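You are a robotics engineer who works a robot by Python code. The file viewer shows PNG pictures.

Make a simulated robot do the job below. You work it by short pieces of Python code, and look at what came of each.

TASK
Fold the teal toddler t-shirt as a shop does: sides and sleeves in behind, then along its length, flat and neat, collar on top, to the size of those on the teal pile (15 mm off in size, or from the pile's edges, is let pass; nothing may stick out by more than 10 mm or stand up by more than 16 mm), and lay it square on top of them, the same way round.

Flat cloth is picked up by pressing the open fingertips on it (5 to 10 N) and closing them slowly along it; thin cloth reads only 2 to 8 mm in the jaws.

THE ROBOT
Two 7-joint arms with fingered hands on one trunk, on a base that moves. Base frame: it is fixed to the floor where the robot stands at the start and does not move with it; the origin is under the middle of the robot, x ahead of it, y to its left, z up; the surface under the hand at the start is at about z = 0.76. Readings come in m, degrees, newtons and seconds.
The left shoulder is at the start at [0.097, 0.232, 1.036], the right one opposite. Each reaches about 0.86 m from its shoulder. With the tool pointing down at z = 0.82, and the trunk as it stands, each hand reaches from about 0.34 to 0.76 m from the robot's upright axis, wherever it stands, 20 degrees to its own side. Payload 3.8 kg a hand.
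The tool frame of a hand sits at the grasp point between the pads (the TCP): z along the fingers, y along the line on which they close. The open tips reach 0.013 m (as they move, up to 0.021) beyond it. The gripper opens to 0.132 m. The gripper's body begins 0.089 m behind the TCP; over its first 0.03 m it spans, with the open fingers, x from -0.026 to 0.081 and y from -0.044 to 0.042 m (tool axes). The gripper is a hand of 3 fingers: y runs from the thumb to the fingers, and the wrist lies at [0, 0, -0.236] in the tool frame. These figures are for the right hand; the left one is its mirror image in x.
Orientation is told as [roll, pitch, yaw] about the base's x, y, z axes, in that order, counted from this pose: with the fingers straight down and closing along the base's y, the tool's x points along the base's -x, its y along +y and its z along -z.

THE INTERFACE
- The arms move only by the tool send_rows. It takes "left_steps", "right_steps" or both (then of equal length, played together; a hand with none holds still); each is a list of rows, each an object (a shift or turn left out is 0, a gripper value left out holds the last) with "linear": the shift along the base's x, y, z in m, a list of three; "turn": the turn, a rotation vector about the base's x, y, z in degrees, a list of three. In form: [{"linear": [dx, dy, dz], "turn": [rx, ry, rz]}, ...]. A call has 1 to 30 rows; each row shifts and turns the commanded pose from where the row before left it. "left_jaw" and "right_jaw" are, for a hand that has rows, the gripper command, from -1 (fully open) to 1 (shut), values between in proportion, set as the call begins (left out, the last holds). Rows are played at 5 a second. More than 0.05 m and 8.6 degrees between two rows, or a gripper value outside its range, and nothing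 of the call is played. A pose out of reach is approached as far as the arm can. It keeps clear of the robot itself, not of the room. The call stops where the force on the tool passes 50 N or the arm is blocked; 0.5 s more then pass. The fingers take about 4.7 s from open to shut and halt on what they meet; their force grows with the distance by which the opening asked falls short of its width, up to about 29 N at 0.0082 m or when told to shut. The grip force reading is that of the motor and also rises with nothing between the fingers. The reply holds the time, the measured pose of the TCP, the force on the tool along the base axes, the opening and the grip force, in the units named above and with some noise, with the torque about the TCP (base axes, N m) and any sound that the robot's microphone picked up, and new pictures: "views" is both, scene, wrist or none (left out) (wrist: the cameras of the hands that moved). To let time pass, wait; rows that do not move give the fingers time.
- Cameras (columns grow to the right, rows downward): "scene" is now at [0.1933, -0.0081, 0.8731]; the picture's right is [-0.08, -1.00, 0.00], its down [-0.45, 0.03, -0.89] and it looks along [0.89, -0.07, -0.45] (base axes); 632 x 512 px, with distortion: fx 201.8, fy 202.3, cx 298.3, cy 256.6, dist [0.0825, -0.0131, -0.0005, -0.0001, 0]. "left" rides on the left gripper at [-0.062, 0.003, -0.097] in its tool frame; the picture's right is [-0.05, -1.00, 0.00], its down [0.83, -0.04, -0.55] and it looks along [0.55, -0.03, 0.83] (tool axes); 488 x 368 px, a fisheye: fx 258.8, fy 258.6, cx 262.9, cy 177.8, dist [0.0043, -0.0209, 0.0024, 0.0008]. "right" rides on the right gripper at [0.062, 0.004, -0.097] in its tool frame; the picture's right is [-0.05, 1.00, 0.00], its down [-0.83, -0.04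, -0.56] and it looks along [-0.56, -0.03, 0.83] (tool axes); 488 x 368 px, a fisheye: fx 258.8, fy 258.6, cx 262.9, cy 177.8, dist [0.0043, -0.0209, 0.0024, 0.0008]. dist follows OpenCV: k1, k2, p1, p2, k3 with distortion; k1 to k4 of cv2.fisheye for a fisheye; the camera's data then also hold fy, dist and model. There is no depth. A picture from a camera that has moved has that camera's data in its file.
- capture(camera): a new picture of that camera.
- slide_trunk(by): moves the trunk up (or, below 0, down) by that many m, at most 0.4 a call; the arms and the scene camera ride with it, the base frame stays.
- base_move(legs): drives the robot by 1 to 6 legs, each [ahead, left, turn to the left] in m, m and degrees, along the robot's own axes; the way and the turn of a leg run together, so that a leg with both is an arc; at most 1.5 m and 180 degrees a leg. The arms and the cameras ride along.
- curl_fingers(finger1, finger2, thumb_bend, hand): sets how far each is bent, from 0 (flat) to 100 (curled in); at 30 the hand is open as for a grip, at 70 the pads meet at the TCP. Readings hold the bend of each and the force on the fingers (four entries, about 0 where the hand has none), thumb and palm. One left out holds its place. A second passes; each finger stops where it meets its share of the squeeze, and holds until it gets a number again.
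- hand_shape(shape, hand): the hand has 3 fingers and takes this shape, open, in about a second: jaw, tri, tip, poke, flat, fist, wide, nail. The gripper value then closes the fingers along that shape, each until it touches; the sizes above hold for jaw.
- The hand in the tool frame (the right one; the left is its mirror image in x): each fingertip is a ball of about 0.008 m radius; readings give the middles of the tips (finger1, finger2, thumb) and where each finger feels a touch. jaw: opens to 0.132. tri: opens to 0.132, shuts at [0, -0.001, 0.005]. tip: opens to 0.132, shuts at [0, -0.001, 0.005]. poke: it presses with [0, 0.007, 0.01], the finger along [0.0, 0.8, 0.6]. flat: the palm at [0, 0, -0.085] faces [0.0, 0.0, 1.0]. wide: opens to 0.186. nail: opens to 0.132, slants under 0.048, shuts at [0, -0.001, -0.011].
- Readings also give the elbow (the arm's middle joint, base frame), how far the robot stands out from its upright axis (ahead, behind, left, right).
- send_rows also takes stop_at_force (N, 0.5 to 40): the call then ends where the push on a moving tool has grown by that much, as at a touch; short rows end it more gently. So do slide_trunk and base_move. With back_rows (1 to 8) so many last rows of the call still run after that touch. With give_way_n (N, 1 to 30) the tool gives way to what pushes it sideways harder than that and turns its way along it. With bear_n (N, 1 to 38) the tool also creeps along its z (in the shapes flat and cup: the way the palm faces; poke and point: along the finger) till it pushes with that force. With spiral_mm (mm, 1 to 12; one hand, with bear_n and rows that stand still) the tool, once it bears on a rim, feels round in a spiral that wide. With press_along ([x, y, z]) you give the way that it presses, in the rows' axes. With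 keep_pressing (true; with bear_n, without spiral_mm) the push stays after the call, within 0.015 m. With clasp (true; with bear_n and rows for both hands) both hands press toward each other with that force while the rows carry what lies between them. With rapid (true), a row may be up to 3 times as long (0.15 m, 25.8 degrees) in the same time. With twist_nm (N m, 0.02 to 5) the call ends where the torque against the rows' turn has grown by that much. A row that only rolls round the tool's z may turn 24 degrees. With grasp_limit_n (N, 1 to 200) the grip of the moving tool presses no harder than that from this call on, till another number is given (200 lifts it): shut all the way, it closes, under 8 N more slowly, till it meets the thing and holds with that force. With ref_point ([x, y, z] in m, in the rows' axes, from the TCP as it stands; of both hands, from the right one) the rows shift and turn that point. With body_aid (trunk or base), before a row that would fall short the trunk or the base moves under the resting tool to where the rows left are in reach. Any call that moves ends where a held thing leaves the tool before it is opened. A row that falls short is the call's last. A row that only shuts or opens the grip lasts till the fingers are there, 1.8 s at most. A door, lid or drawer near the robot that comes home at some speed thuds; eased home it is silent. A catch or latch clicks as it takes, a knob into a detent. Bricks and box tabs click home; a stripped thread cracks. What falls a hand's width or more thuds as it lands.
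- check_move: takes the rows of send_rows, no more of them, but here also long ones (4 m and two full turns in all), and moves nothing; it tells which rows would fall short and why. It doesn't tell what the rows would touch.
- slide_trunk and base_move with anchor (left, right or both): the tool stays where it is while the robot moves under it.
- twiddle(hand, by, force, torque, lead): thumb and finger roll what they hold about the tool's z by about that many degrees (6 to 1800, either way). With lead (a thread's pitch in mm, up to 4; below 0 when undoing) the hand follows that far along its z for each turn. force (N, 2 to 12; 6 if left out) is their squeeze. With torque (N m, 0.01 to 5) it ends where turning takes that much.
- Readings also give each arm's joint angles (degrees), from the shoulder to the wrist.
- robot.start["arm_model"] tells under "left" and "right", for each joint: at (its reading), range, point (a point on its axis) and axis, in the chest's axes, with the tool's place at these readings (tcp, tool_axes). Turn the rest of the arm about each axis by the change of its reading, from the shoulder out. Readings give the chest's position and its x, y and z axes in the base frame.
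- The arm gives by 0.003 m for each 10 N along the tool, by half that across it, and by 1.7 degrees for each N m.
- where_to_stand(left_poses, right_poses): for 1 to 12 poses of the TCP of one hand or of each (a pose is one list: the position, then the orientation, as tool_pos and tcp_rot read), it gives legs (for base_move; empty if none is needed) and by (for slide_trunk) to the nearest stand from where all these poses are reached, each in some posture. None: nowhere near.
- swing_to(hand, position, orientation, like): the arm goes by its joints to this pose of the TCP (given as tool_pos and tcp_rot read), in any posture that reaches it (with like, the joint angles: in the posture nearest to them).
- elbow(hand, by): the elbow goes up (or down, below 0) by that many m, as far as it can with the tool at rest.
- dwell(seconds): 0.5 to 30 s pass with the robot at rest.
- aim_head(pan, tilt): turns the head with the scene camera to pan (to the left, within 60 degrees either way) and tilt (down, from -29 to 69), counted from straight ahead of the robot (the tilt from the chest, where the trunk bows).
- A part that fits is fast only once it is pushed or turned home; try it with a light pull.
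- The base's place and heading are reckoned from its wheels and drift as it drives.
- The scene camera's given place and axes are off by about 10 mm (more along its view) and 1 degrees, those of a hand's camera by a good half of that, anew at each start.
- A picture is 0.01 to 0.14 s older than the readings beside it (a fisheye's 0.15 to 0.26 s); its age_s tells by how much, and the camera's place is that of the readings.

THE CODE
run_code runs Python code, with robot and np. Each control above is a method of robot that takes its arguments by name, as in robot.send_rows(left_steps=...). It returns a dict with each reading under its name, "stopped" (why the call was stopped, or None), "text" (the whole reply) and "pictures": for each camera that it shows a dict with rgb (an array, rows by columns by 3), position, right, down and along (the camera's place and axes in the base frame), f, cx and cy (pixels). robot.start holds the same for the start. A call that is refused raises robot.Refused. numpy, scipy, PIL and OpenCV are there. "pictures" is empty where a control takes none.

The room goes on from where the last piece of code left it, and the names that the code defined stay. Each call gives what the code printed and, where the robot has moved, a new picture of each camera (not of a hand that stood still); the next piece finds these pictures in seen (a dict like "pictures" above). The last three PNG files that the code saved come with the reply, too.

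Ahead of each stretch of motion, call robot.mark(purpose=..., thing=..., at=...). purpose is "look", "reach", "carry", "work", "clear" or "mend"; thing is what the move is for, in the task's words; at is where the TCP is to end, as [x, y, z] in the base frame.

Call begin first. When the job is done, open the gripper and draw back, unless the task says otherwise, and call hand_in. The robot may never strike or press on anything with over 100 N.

Request:
begin()

```text
The code runs in /workdir/runs/start0.
time_s: 0.0
left_tool_pos: [0.4423, 0.1804, 0.9812]
left_tcp_rot: [0.1, 0.2, 0.5]
left_contact_force: [0.0, 0.0, 0.0]
left_wrist_torque: [0.0, 0.0, 0.0]
left_grip_width: 0.132
left_grip_force: 0.0
left_shape: jaw
left_bend: [30.0, 30.0, 30.0]
left_finger forces: [0.0, 0.1, 0.0, 0.0, 0.0, 0.0]
left_fingertips: [[-0.0124, 0.0738, 0.0047], [0.012, 0.0733, 0.0052], [-0.0004, -0.075, 0.004]]
left_joint angles: [138.5, 76.9, -77.3, 112.6, -63.0, 98.8, -21.0]
left_elbow: [0.3111, 0.4421, 1.1598]
right_tool_pos: [0.4054, -0.1792, 1.0134]
right_tcp_rot: [-0.5, 0.2, -0.2]
right_contact_force: [0.0, 0.0, 0.0]
right_wrist_torque: [0.0, 0.0, 0.0]
right_grip_width: 0.132
right_grip_force: 0.0
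right_shape: jaw
right_bend: [30.0, 30.0, 30.0]
right_finger forces: [0.0, 0.1, 0.0, 0.0, 0.0, 0.0]
right_fingertips: [[0.0118, 0.074, 0.0054], [-0.0116, 0.0743, 0.0049], [-0.0005, -0.0746, 0.0042]]
right_joint angles: [152.1, 79.4, -86.5, 116.2, 124.5, -97.7, -19.7]
right_elbow: [0.2828, -0.4441, 1.196]
trunk travel left (down, up): [-0.324, 0.158]
robot x, y, heading: [-0.0007, -0.0007, -0.0]
stands out: [0.53, 0.28, 0.5, 0.51]
chest position: [0.0514, -0.0001, 1.024]
chest axes: [[0.8571, 0.0, -0.5151], [0.0, 1.0, 0.0], [0.5151, 0.0, 0.8571]]
head pan, tilt: [-4.4, 26.5]
at 0 s; pictures: scene, right, left
```

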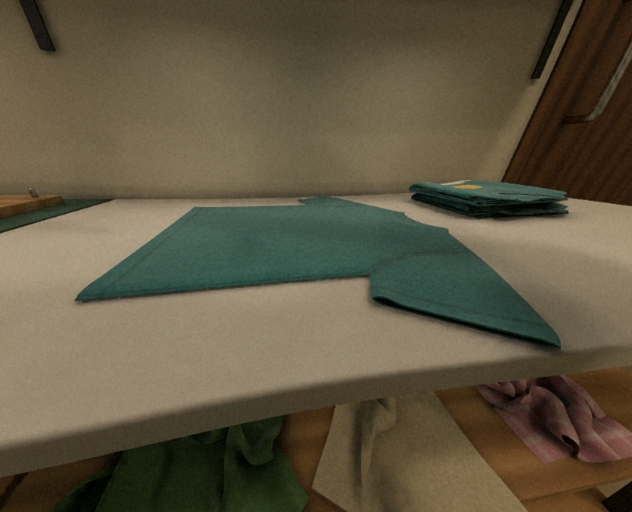

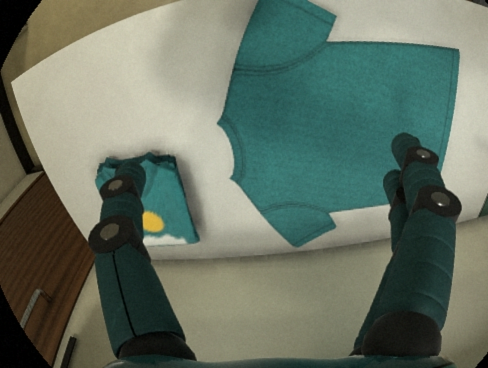

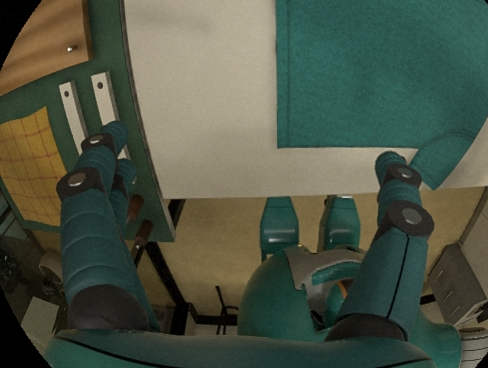

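```python
import cv2, json
from PIL import Image
S=robot.start
for k,v in S.items():
    if k not in('pictures','text'): print(k, v)
for k,p in S['pictures'].items():
    print(k,{a:b for a,b in p.items() if a!='rgb'})
    Image.fromarray(p['rgb']).resize((p['rgb'].shape[1]*3,p['rgb'].shape[0]*3),Image.LANCZOS).save(f'{k}0.png')
print([m for m in dir(robot) if not m.startswith('_')])
```

```text
stopped None
time_s 0.0
left_tool_pos [0.4423, 0.1804, 0.9812]
left_tcp_rot [0.1, 0.2, 0.5]
left_contact_force [0.0, 0.0, 0.0]
left_wrist_torque [0.0, 0.0, 0.0]
left_grip_width 0.132
left_grip_force 0.0
left_shape jaw
left_bend [30.0, 30.0, 30.0]
left_finger forces [0.0, 0.1, 0.0, 0.0, 0.0, 0.0]
left_fingertips [[-0.0124, 0.0738, 0.0047], [0.012, 0.0733, 0.0052], [-0.0004, -0.075, 0.004]]
left_joint angles [138.5, 76.9, -77.3, 112.6, -63.0, 98.8, -21.0]
left_elbow [0.3111, 0.4421, 1.1598]
right_tool_pos [0.4054, -0.1792, 1.0134]
right_tcp_rot [-0.5, 0.2, -0.2]
right_contact_force [0.0, 0.0, 0.0]
right_wrist_torque [0.0, 0.0, 0.0]
right_grip_width 0.132
right_grip_force 0.0
right_shape jaw
right_bend [30.0, 30.0, 30.0]
right_finger forces [0.0, 0.1, 0.0, 0.0, 0.0, 0.0]
right_fingertips [[0.0118, 0.074, 0.0054], [-0.0116, 0.0743, 0.0049], [-0.0005, -0.0746, 0.0042]]
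right_joint angles [152.1, 79.4, -86.5, 116.2, 124.5, -97.7, -19.7]
right_elbow [0.2828, -0.4441, 1.196]
trunk travel left (down, up) [-0.324, 0.158]
robot x, y, heading [-0.0007, -0.0007, -0.0]
stands out [0.53, 0.28, 0.5, 0.51]
chest position [0.0514, -0.0001, 1.024]
chest axes [[0.8571, 0.0, -0.5151], [0.0, 1.0, 0.0], [0.5151, 0.0, 0.8571]]
head pan, tilt [-4.4, 26.5]
arm_model {'left': {'at': [138.55, 76.93, -77.31, 112.58, -62.96, 98.75, -21.02], 'range': [[-66.0, 170.0], [-23.0, 147.0], [-147.0, 147.0], [2.0, 144.0], [-164.0, 164.0], [-115.0, 115.0], [-172.0, 172.0]], 'point': [[0.02, 0.1739, 0.0], [0.0335, 0.2324, 0.0341], [0.0658, 0.3014, 0.0937], [0.1527, 0.4417, 0.2504], [0.1886, 0.3657, 0.304], [0.2362, 0.1796, 0.3676], [0.2644, 0.1797, 0.3204]], 'axis': [[0.0, -0.9553, -0.2955], [-0.7495, -0.1956, 0.6324], [-0.3336, -0.7135, -0.6161], [0.8568, 0.0431, -0.5138], [-0.235, 0.9197, -0.3147], [0.7984, 0.3672, 0.4772], [-0.5122, -0.0024, 0.8588]], 'slides': [False, False, False, False, False, False, False], 'tcp': [0.3573, 0.1801, 0.1646], 'tool_axes': [[-0.8588, -0.0092, -0.5122], [-0.0091, 1.0, -0.0026], [0.5122, 0.0024, -0.8588]]}, 'right': {'at': [152.15, 79.36, -86.47, 116.16, 124.5, -97.71, -19.66], 'range': [[-66.0, 170.0], [-23.0, 147.0], [-147.0, 147.0], [2.0, 144.0], [-164.0, 164.0], [-115.0, 115.0], [-172.0, 172.0]], 'point': [[0.02, -0.1739, 0.0], [0.0295, -0.2316, 0.0367], [0.0506, -0.3015, 0.1001], [0.1104, -0.4444, 0.2669], [0.1423, -0.3658, 0.3193], [0.1879, -0.177, 0.3762], [0.2161, -0.1775, 0.329]], 'axis': [[0.0, -0.9553, 0.2955], [0.8841, -0.1381, -0.4464], [0.2181, -0.7229, 0.6556], [-0.9079, 0.0961, 0.408], [0.2252, 0.9329, 0.2812], [0.8057, -0.3405, 0.4847], [0.5127, -0.0089, -0.8585]], 'slides': [False, False, False, False, False, False, False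], 'tcp': [0.3091, -0.1791, 0.1733], 'tool_axes': [[-0.8585, 0.0043, -0.5128], [0.0083, 1.0, -0.0054], [0.5127, -0.0089, -0.8585]]}}
scene {'position': array([ 0.1933, -0.0081,  0.8731]), 'right': array([-0.077, -0.997,  0.   ]), 'down': array([-0.4453,  0.0344, -0.8947]), 'along': array([ 0.8921, -0.0689, -0.4466]), 'f': 201.8, 'cx': 298.3, 'cy': 256.6, 'fy': 202.3, 'dist': array([ 0.0825, -0.0131, -0.0005, -0.0001,  0.    ]), 'model': 'radial', 'age_s': 0.13}
right {'position': array([ 0.343 , -0.1736,  1.1107]), 'right': array([ 0.0581,  0.9983, -0.0077]), 'down': array([ 0.8316, -0.0441,  0.5536]), 'along': array([ 0.5523, -0.0385, -0.8327]), 'f': 258.8, 'cx': 262.9, 'cy': 177.8, 'fy': 258.6, 'dist': array([ 0.0043, -0.0209,  0.0024,  0.0008]), 'model': 'fisheye', 'age_s': 0.227}
left {'position': array([0.5047, 0.1834, 1.0783]), 'right': array([ 0.0593, -0.9982, -0.0038]), 'down': array([-0.8287, -0.0514,  0.5572]), 'along': array([-0.5565, -0.0298, -0.8304]), 'f': 258.8, 'cx': 262.9, 'cy': 177.8, 'fy': 258.6, 'dist': array([ 0.0043, -0.0209,  0.0024,  0.0008]), 'model': 'fisheye', 'age_s': 0.167}
['Refused', 'start']
at 0 s; pictures: scene0.png, right0.png, left0.png
```

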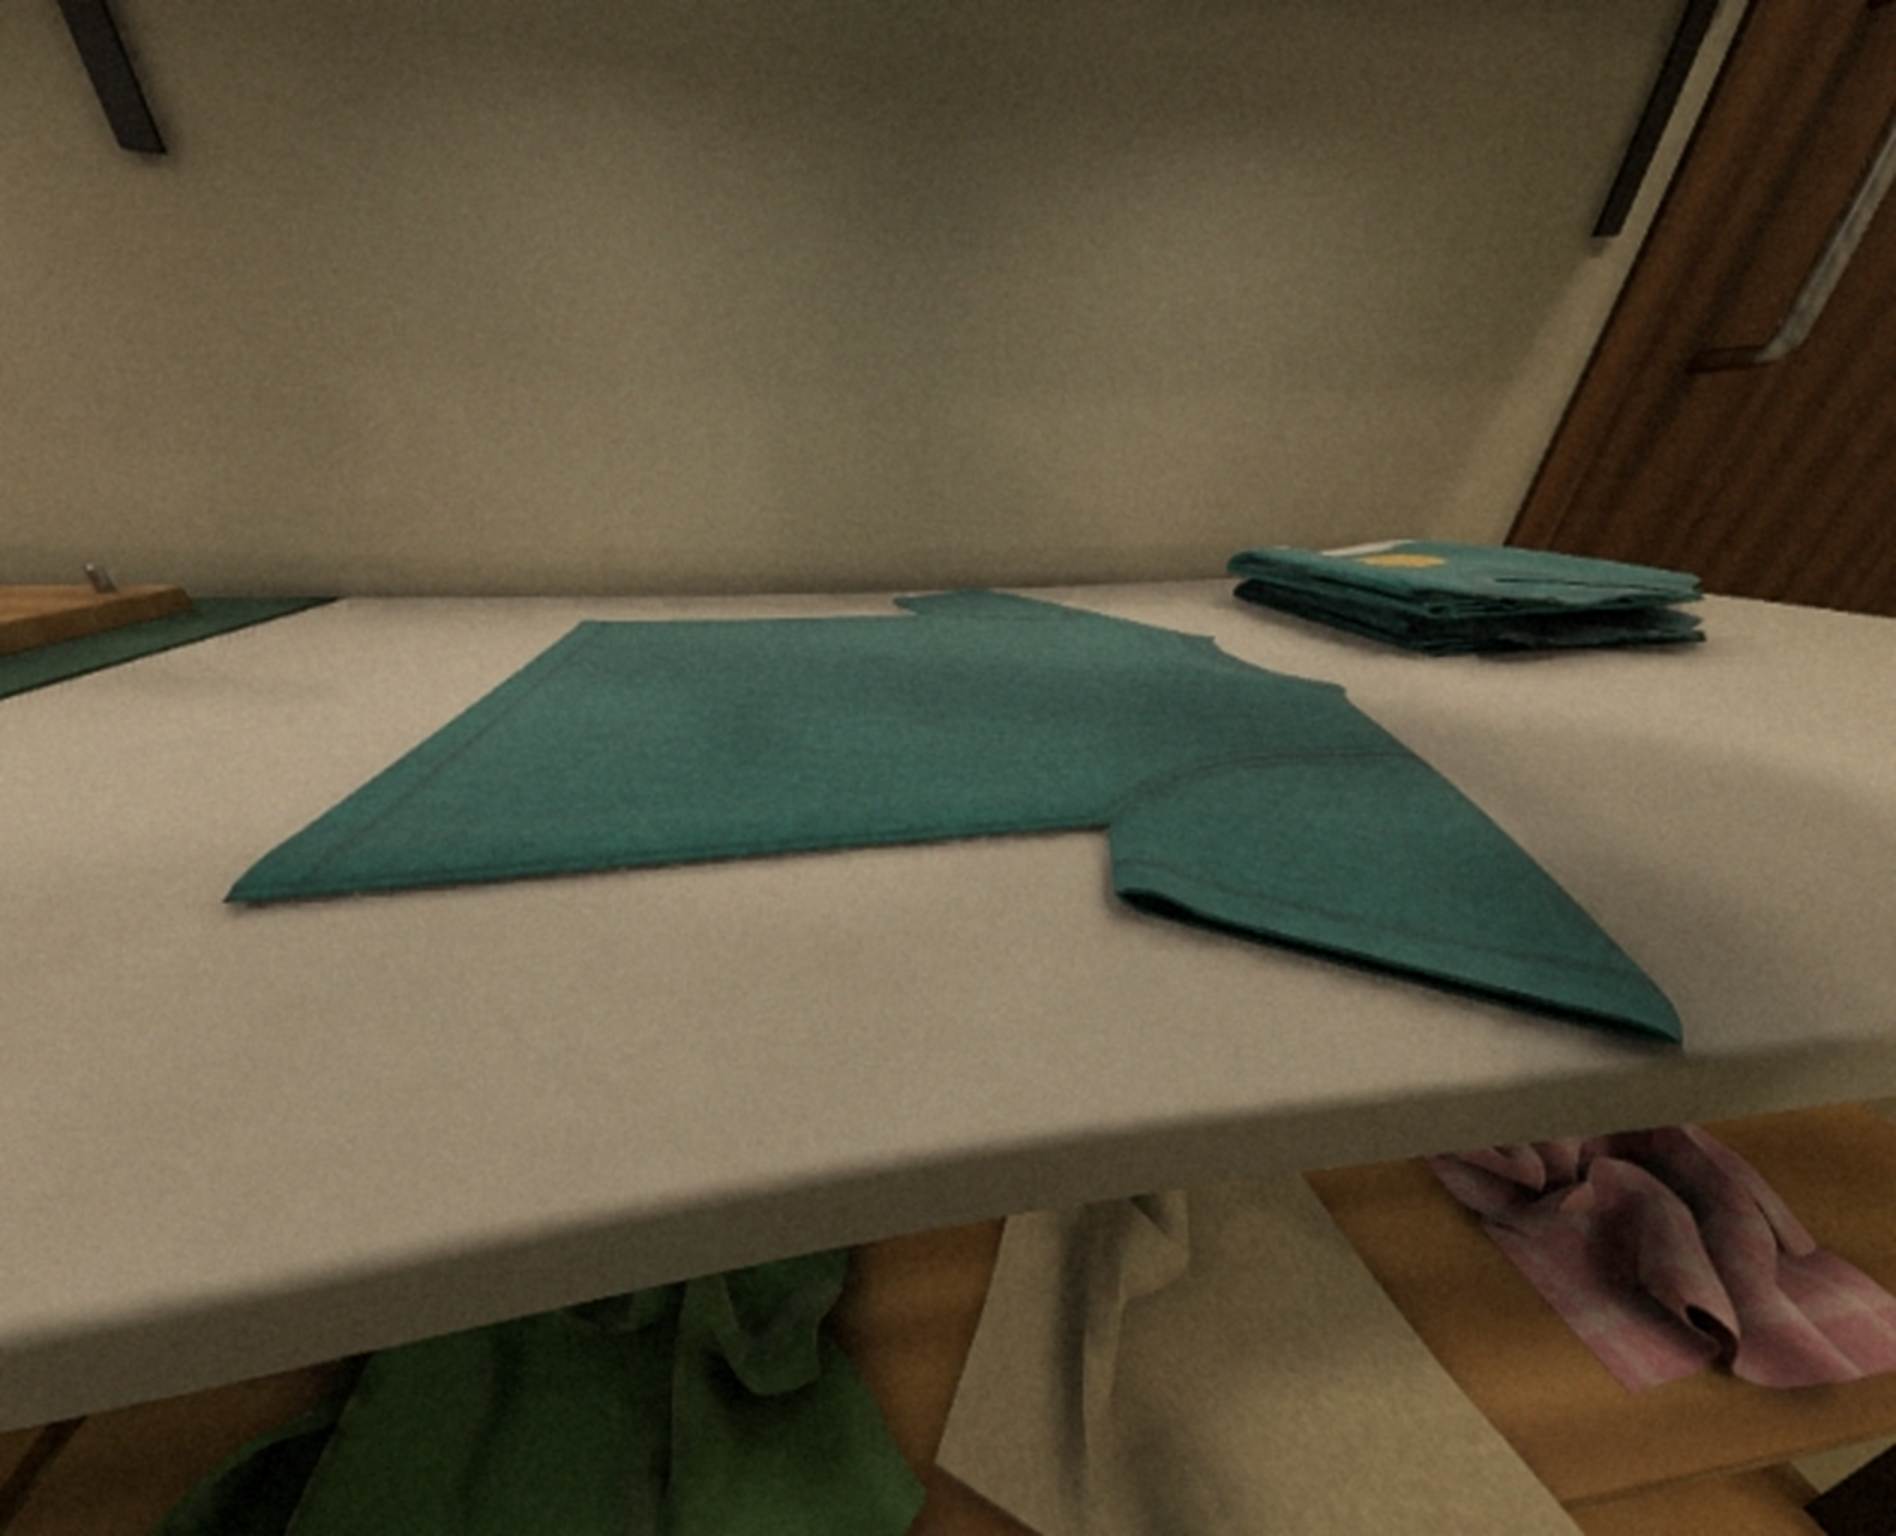

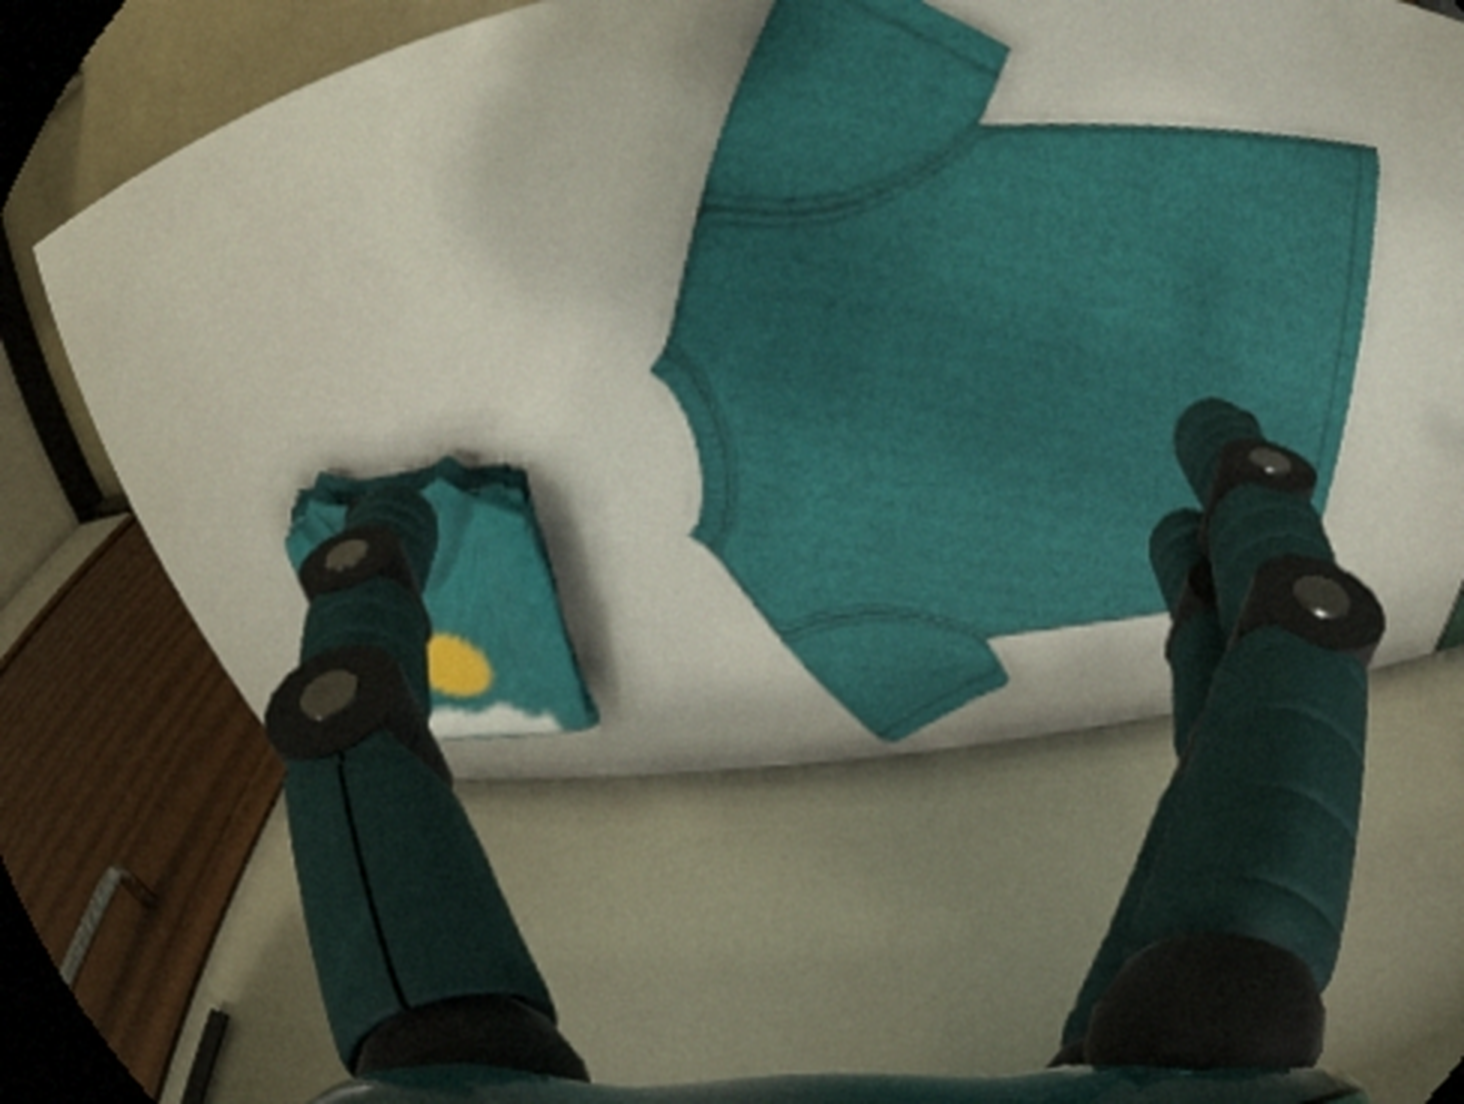

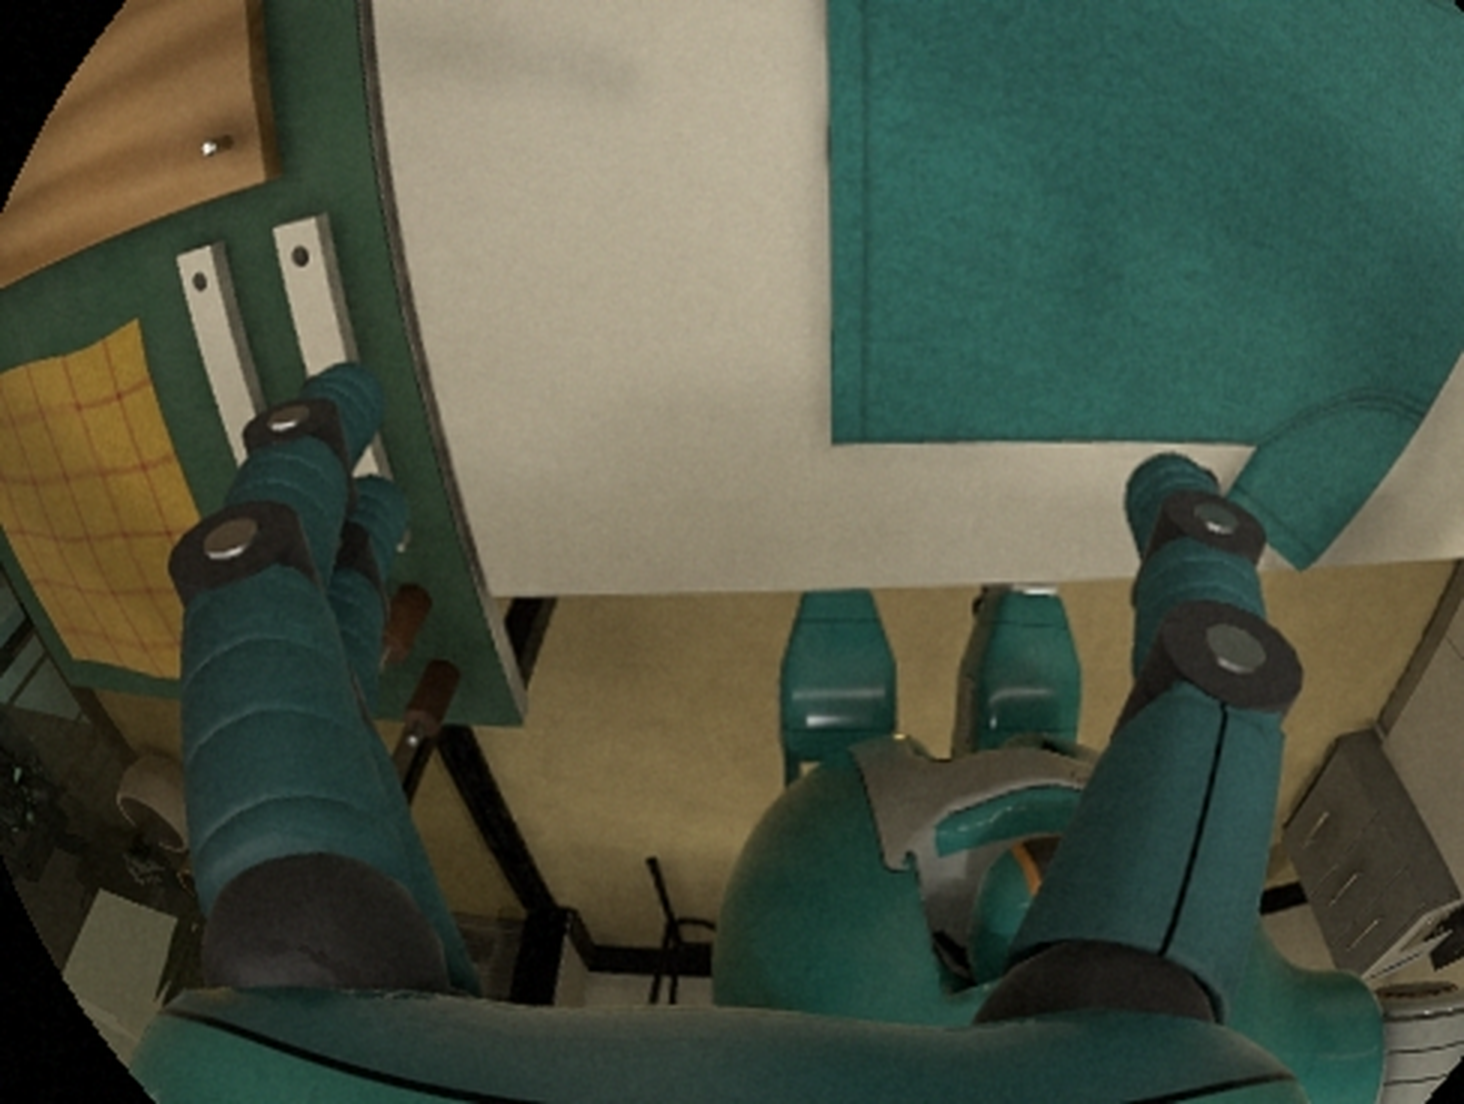

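```python
def proj(p,P):
    P=np.asarray(P,float); d=P-p['position']
    x=d@p['right']; y=d@p['down']; z=d@p['along']
    k=p['dist']
    if p['model']=='fisheye':
        r=np.hypot(x,y); th=np.arctan2(r,z)
        td=th*(1+k[0]*th**2+k[1]*th**4+k[2]*th**6+k[3]*th**8)
        s=td/np.maximum(r,1e-9)
        u=p['f']*x*s+p['cx']; v=p['fy']*y*s+p['cy']
        bad=th>1.35
    else:
        zz=np.maximum(z,1e-6);a=x/zz;b=y/zz;r2=a*a+b*b
        rad=1+k[0]*r2+k[1]*r2**2+k[4]*r2**3
        u=p['f']*(a*rad+2*k[2]*a*b+k[3]*(r2+2*a*a))+p['cx']
        v=p['fy']*(b*rad+k[2]*(r2+2*b*b)+2*k[3]*a*b)+p['cy']
        bad=(z<=0)|(r2>4.5)
    u=np.where(bad,-1e3,u);v=np.where(bad,-1e3,v)
    return np.stack([u,v],-1)
def ray(p,uv):
    uv=np.asarray(uv,float).reshape(-1,1,2)
    K=np.array([[p['f'],0,p['cx']],[0,p['fy'],p['cy']],[0,0,1]])
    if p['model']=='fisheye':
        n=cv2.fisheye.undistortPoints(uv,K,np.array(p['dist']).reshape(4,1))
    else:
        n=cv2.undistortPointsIter(uv,K,np.array(p['dist']),None,None,(3,100,1e-9))
    n=n.reshape(-1,2)
    d=n[:,:1]*p['right']+n[:,1:]*p['down']+p['along']
    return d/np.linalg.norm(d,axis=1,keepdims=True)
def onz(p,uv,z=0.76):
    d=ray(p,uv); t=(z-p['position'][2])/d[:,2]
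    return p['position']+d*t[:,None]
def ortho(p,z=0.76,xr=(0.2,0.9),yr=(-0.65,0.45),s=1300,grid=True,name=None,step=0.05,gain=1.3):
    xs=xr[1]-np.arange(int((xr[1]-xr[0])*s))/s; ys=yr[1]-np.arange(int((yr[1]-yr[0])*s))/s
    X,Y=np.meshgrid(xs,ys,indexing='ij')
    uv=proj(p,np.stack([X,Y,np.full_like(X,z)],-1)).astype(np.float32)
    im=cv2.remap(p['rgb'],uv[...,0],uv[...,1],cv2.INTER_CUBIC)
    im=np.clip(im.astype(float)*gain,0,255).astype(np.uint8)
    if grid:
        ov=im.copy()
        for x in np.arange(np.ceil(xr[0]/step-1e-6)*step,xr[1]+1e-6,step):
            r=int(round((xr[1]-x)*s)); cv2.line(ov,(0,r),(im.shape[1],r),(255,255,0),1)
        for y in np.arange(np.ceil(yr[0]/step-1e-6)*step,yr[1]+1e-6,step):
            c=int(round((yr[1]-y)*s)); cv2.line(ov,(c,0),(c,im.shape[0]),(255,255,0),1)
        im=cv2.addWeighted(im,0.7,ov,0.3,0)
        for x in np.arange(np.ceil(xr[0]/step-1e-6)*step,xr[1]+1e-6,step):
            r=int(round((xr[1]-x)*s)); cv2.putText(im,f'{x:.2f}',(2,r-2),0,0.45,(255,0,0),1)
        for y in np.arange(np.ceil(yr[0]/step-1e-6)*step,yr[1]+1e-6,step):
            c=int(round((yr[1]-y)*s)); cv2.putText(im,f'{y:.2f}',(c+2,14),0,0.45,(255,0,0),1)
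    if name: Image.fromarray(im).save(name)
    return im
P0=S['pictures']
for k in P0: ortho(P0[k],name=f'o_{k}.png')
```

```text
at 0 s; pictures: o_scene.png, o_right.png, o_left.png
```

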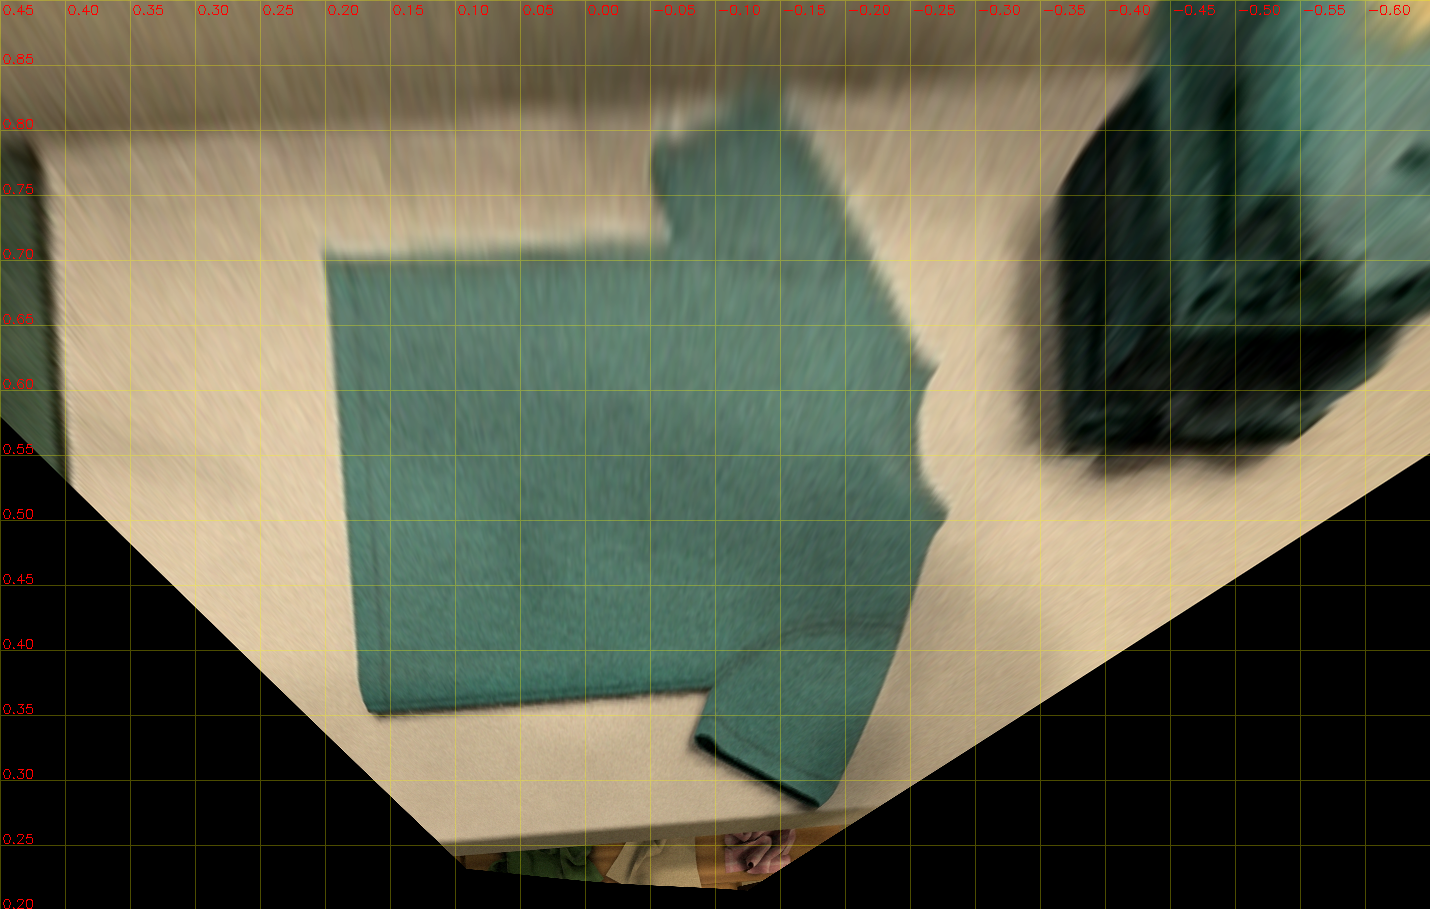

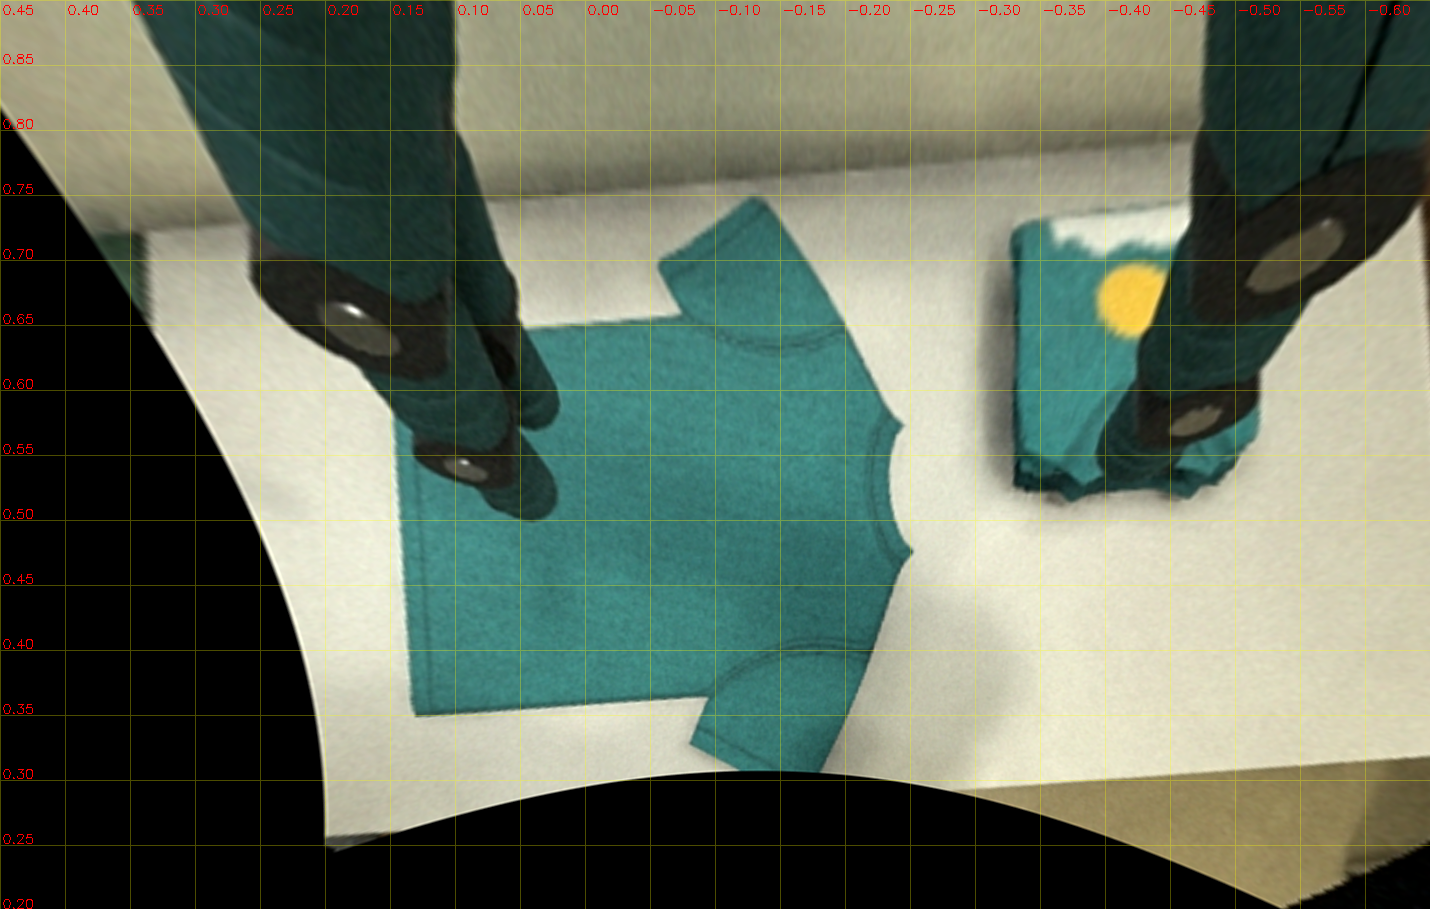

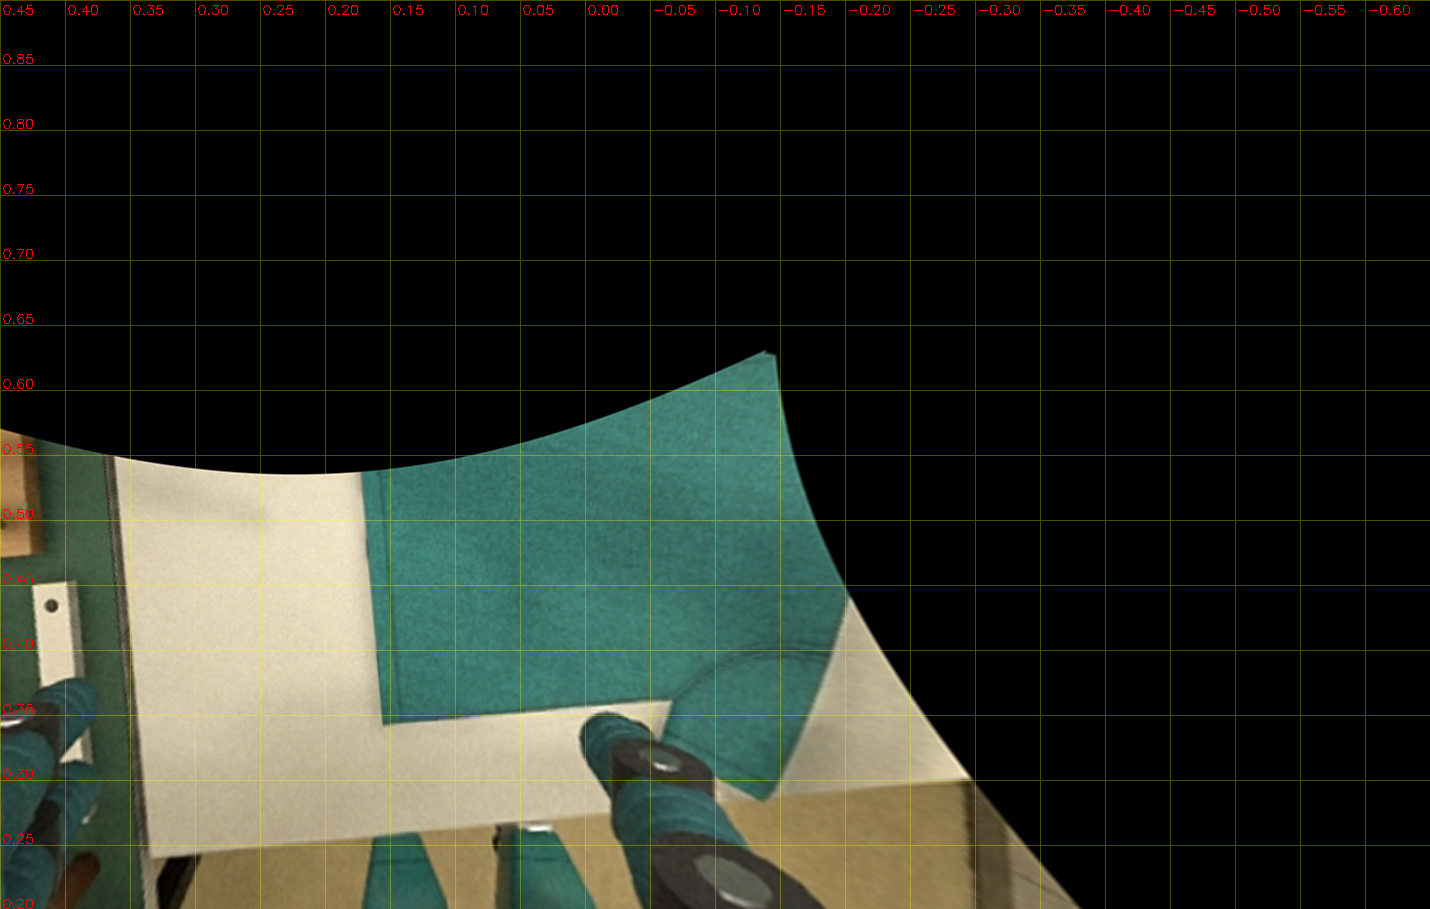

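```python
def cap(cam,n=6):
    ims=[]
    for i in range(n):
        r=robot.capture(camera=cam); p=r['pictures'][cam]; ims.append(p['rgb'].astype(float))
    q=dict(p); q['rgb']=np.clip(np.mean(ims,0),0,255).astype(np.uint8); q['r']={k:v for k,v in r.items() if k not in('pictures','text')}
    return q
A0={c:cap(c) for c in('scene','right','left')}
print(A0['right']['r'])
def crop(p,box,s=6,name=None,gain=1.5,tick=10):
    x0,y0,x1,y1=box
    im=cv2.resize(p['rgb'][y0:y1,x0:x1],None,fx=s,fy=s,interpolation=cv2.INTER_CUBIC)
    im=np.clip(255*(im/255.*gain)**0.85,0,255).astype(np.uint8)
    if tick:
        for x in range((x0//tick+1)*tick,x1,tick):
            c=int((x-x0+0.5)*s); cv2.line(im,(c,0),(c,8),(255,0,0),1)
            if x%(2*tick)==0: cv2.putText(im,str(x),(c-12,22),0,0.45,(255,0,0),1)
        for y in range((y0//tick+1)*tick,y1,tick):
            c=int((y-y0+0.5)*s); cv2.line(im,(0,c),(8,c),(255,0,0),1)
            if y%(2*tick)==0: cv2.putText(im,str(y),(10,c+4),0,0.45,(255,0,0),1)
    if name: Image.fromarray(im).save(name)
    return im
crop(A0['scene'],(395,165,585,235),8,'a.png',gain=2)
crop(A0['right'],(80,135,220,265),8,'b.png')
print(np.round(ray(A0['scene'],[(47,50),(535,78)]),3))
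for uv in [(47,50),(535,78)]:
    d=ray(A0['scene'],[uv])[0]; t=(0.77-A0['scene']['position'][0])/d[0]; print(A0['scene']['position']+t*d)
```

```text
{'stopped': None, 'taken': ''}
[[ 0.789  0.577  0.212]
 [ 0.701 -0.695  0.161]]
[0.77       0.41323083 1.02768277]
[ 0.77       -0.57926376  1.00534323]
at 0 s; pictures: a.png, b.png
```

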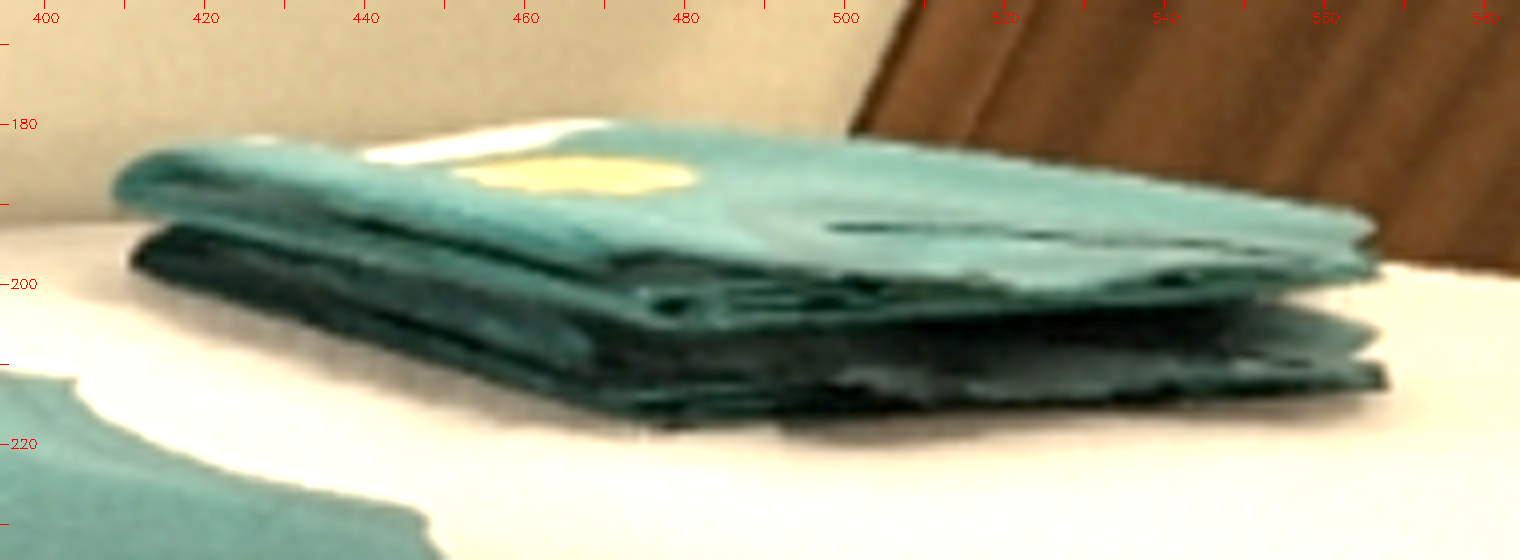

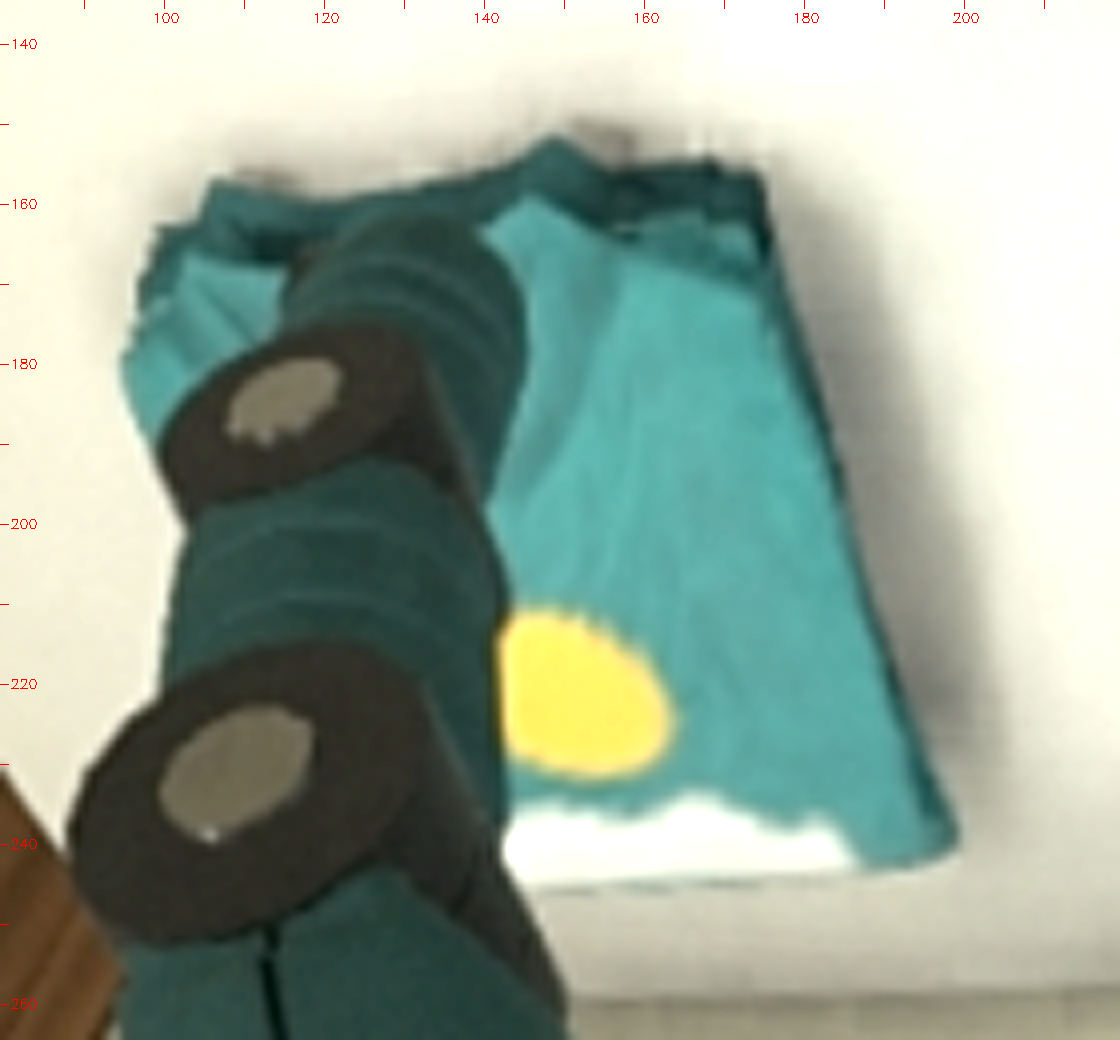

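```python
def patches(p,pts,name,h=10,s=14,gain=1.5,cols=5):
    tiles=[]
    for k,(u,v) in pts.items():
        M=np.array([[1/s,0,u-h+0.5/s],[0,1/s,v-h+0.5/s]])
        t=cv2.warpAffine(p['rgb'],M,(2*h*s,2*h*s),flags=cv2.INTER_CUBIC|cv2.WARP_INVERSE_MAP)
        t=np.clip(t*gain,0,255).astype(np.uint8)
        for i in range(-h,h+1,2):
            for j in range(-h,h+1,2): cv2.circle(t,(h*s+i*s,h*s+j*s),1,(255,255,0),-1)
        cv2.drawMarker(t,(h*s,h*s),(255,0,0),cv2.MARKER_CROSS,14,1)
        cv2.putText(t,f'{k} {u:.1f},{v:.1f}',(4,16),0,0.5,(255,0,0),1); tiles.append(t)
    while len(tiles)%cols: tiles.append(np.zeros_like(tiles[0]))
    Image.fromarray(np.vstack([np.hstack(tiles[i:i+cols]) for i in range(0,len(tiles),cols)])).save(name)
obs={'scene':dict(HN=(74.5,300.5),HF=(194,207),AN=(369.5,275),AF=(305,205),SN1=(372,297),SN2=(560,348),SF1=(298,200),SF2=(327,196),CN=(448,229),CF=(404.5,212)),
'right':dict(HN=(459,49),AN=(326,41),AF=(329,212.5),SN1=(336.5,15.5),SF1=(335.5,227.5),SF2=(296,247),CN=(216.5,123),CF=(230.5,178),TR=(11,82),SS=(233,69)),
'left':dict(HN=(277,147.5),AN=(418.5,148),SN2=(434,189.5),SS=(475,138),TL=(164,198.5))}
for c in obs: patches(A0[c],obs[c],f'p_{c}.png')
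```

```text
at 0 s; pictures: p_scene.png, p_right.png, p_left.png
```

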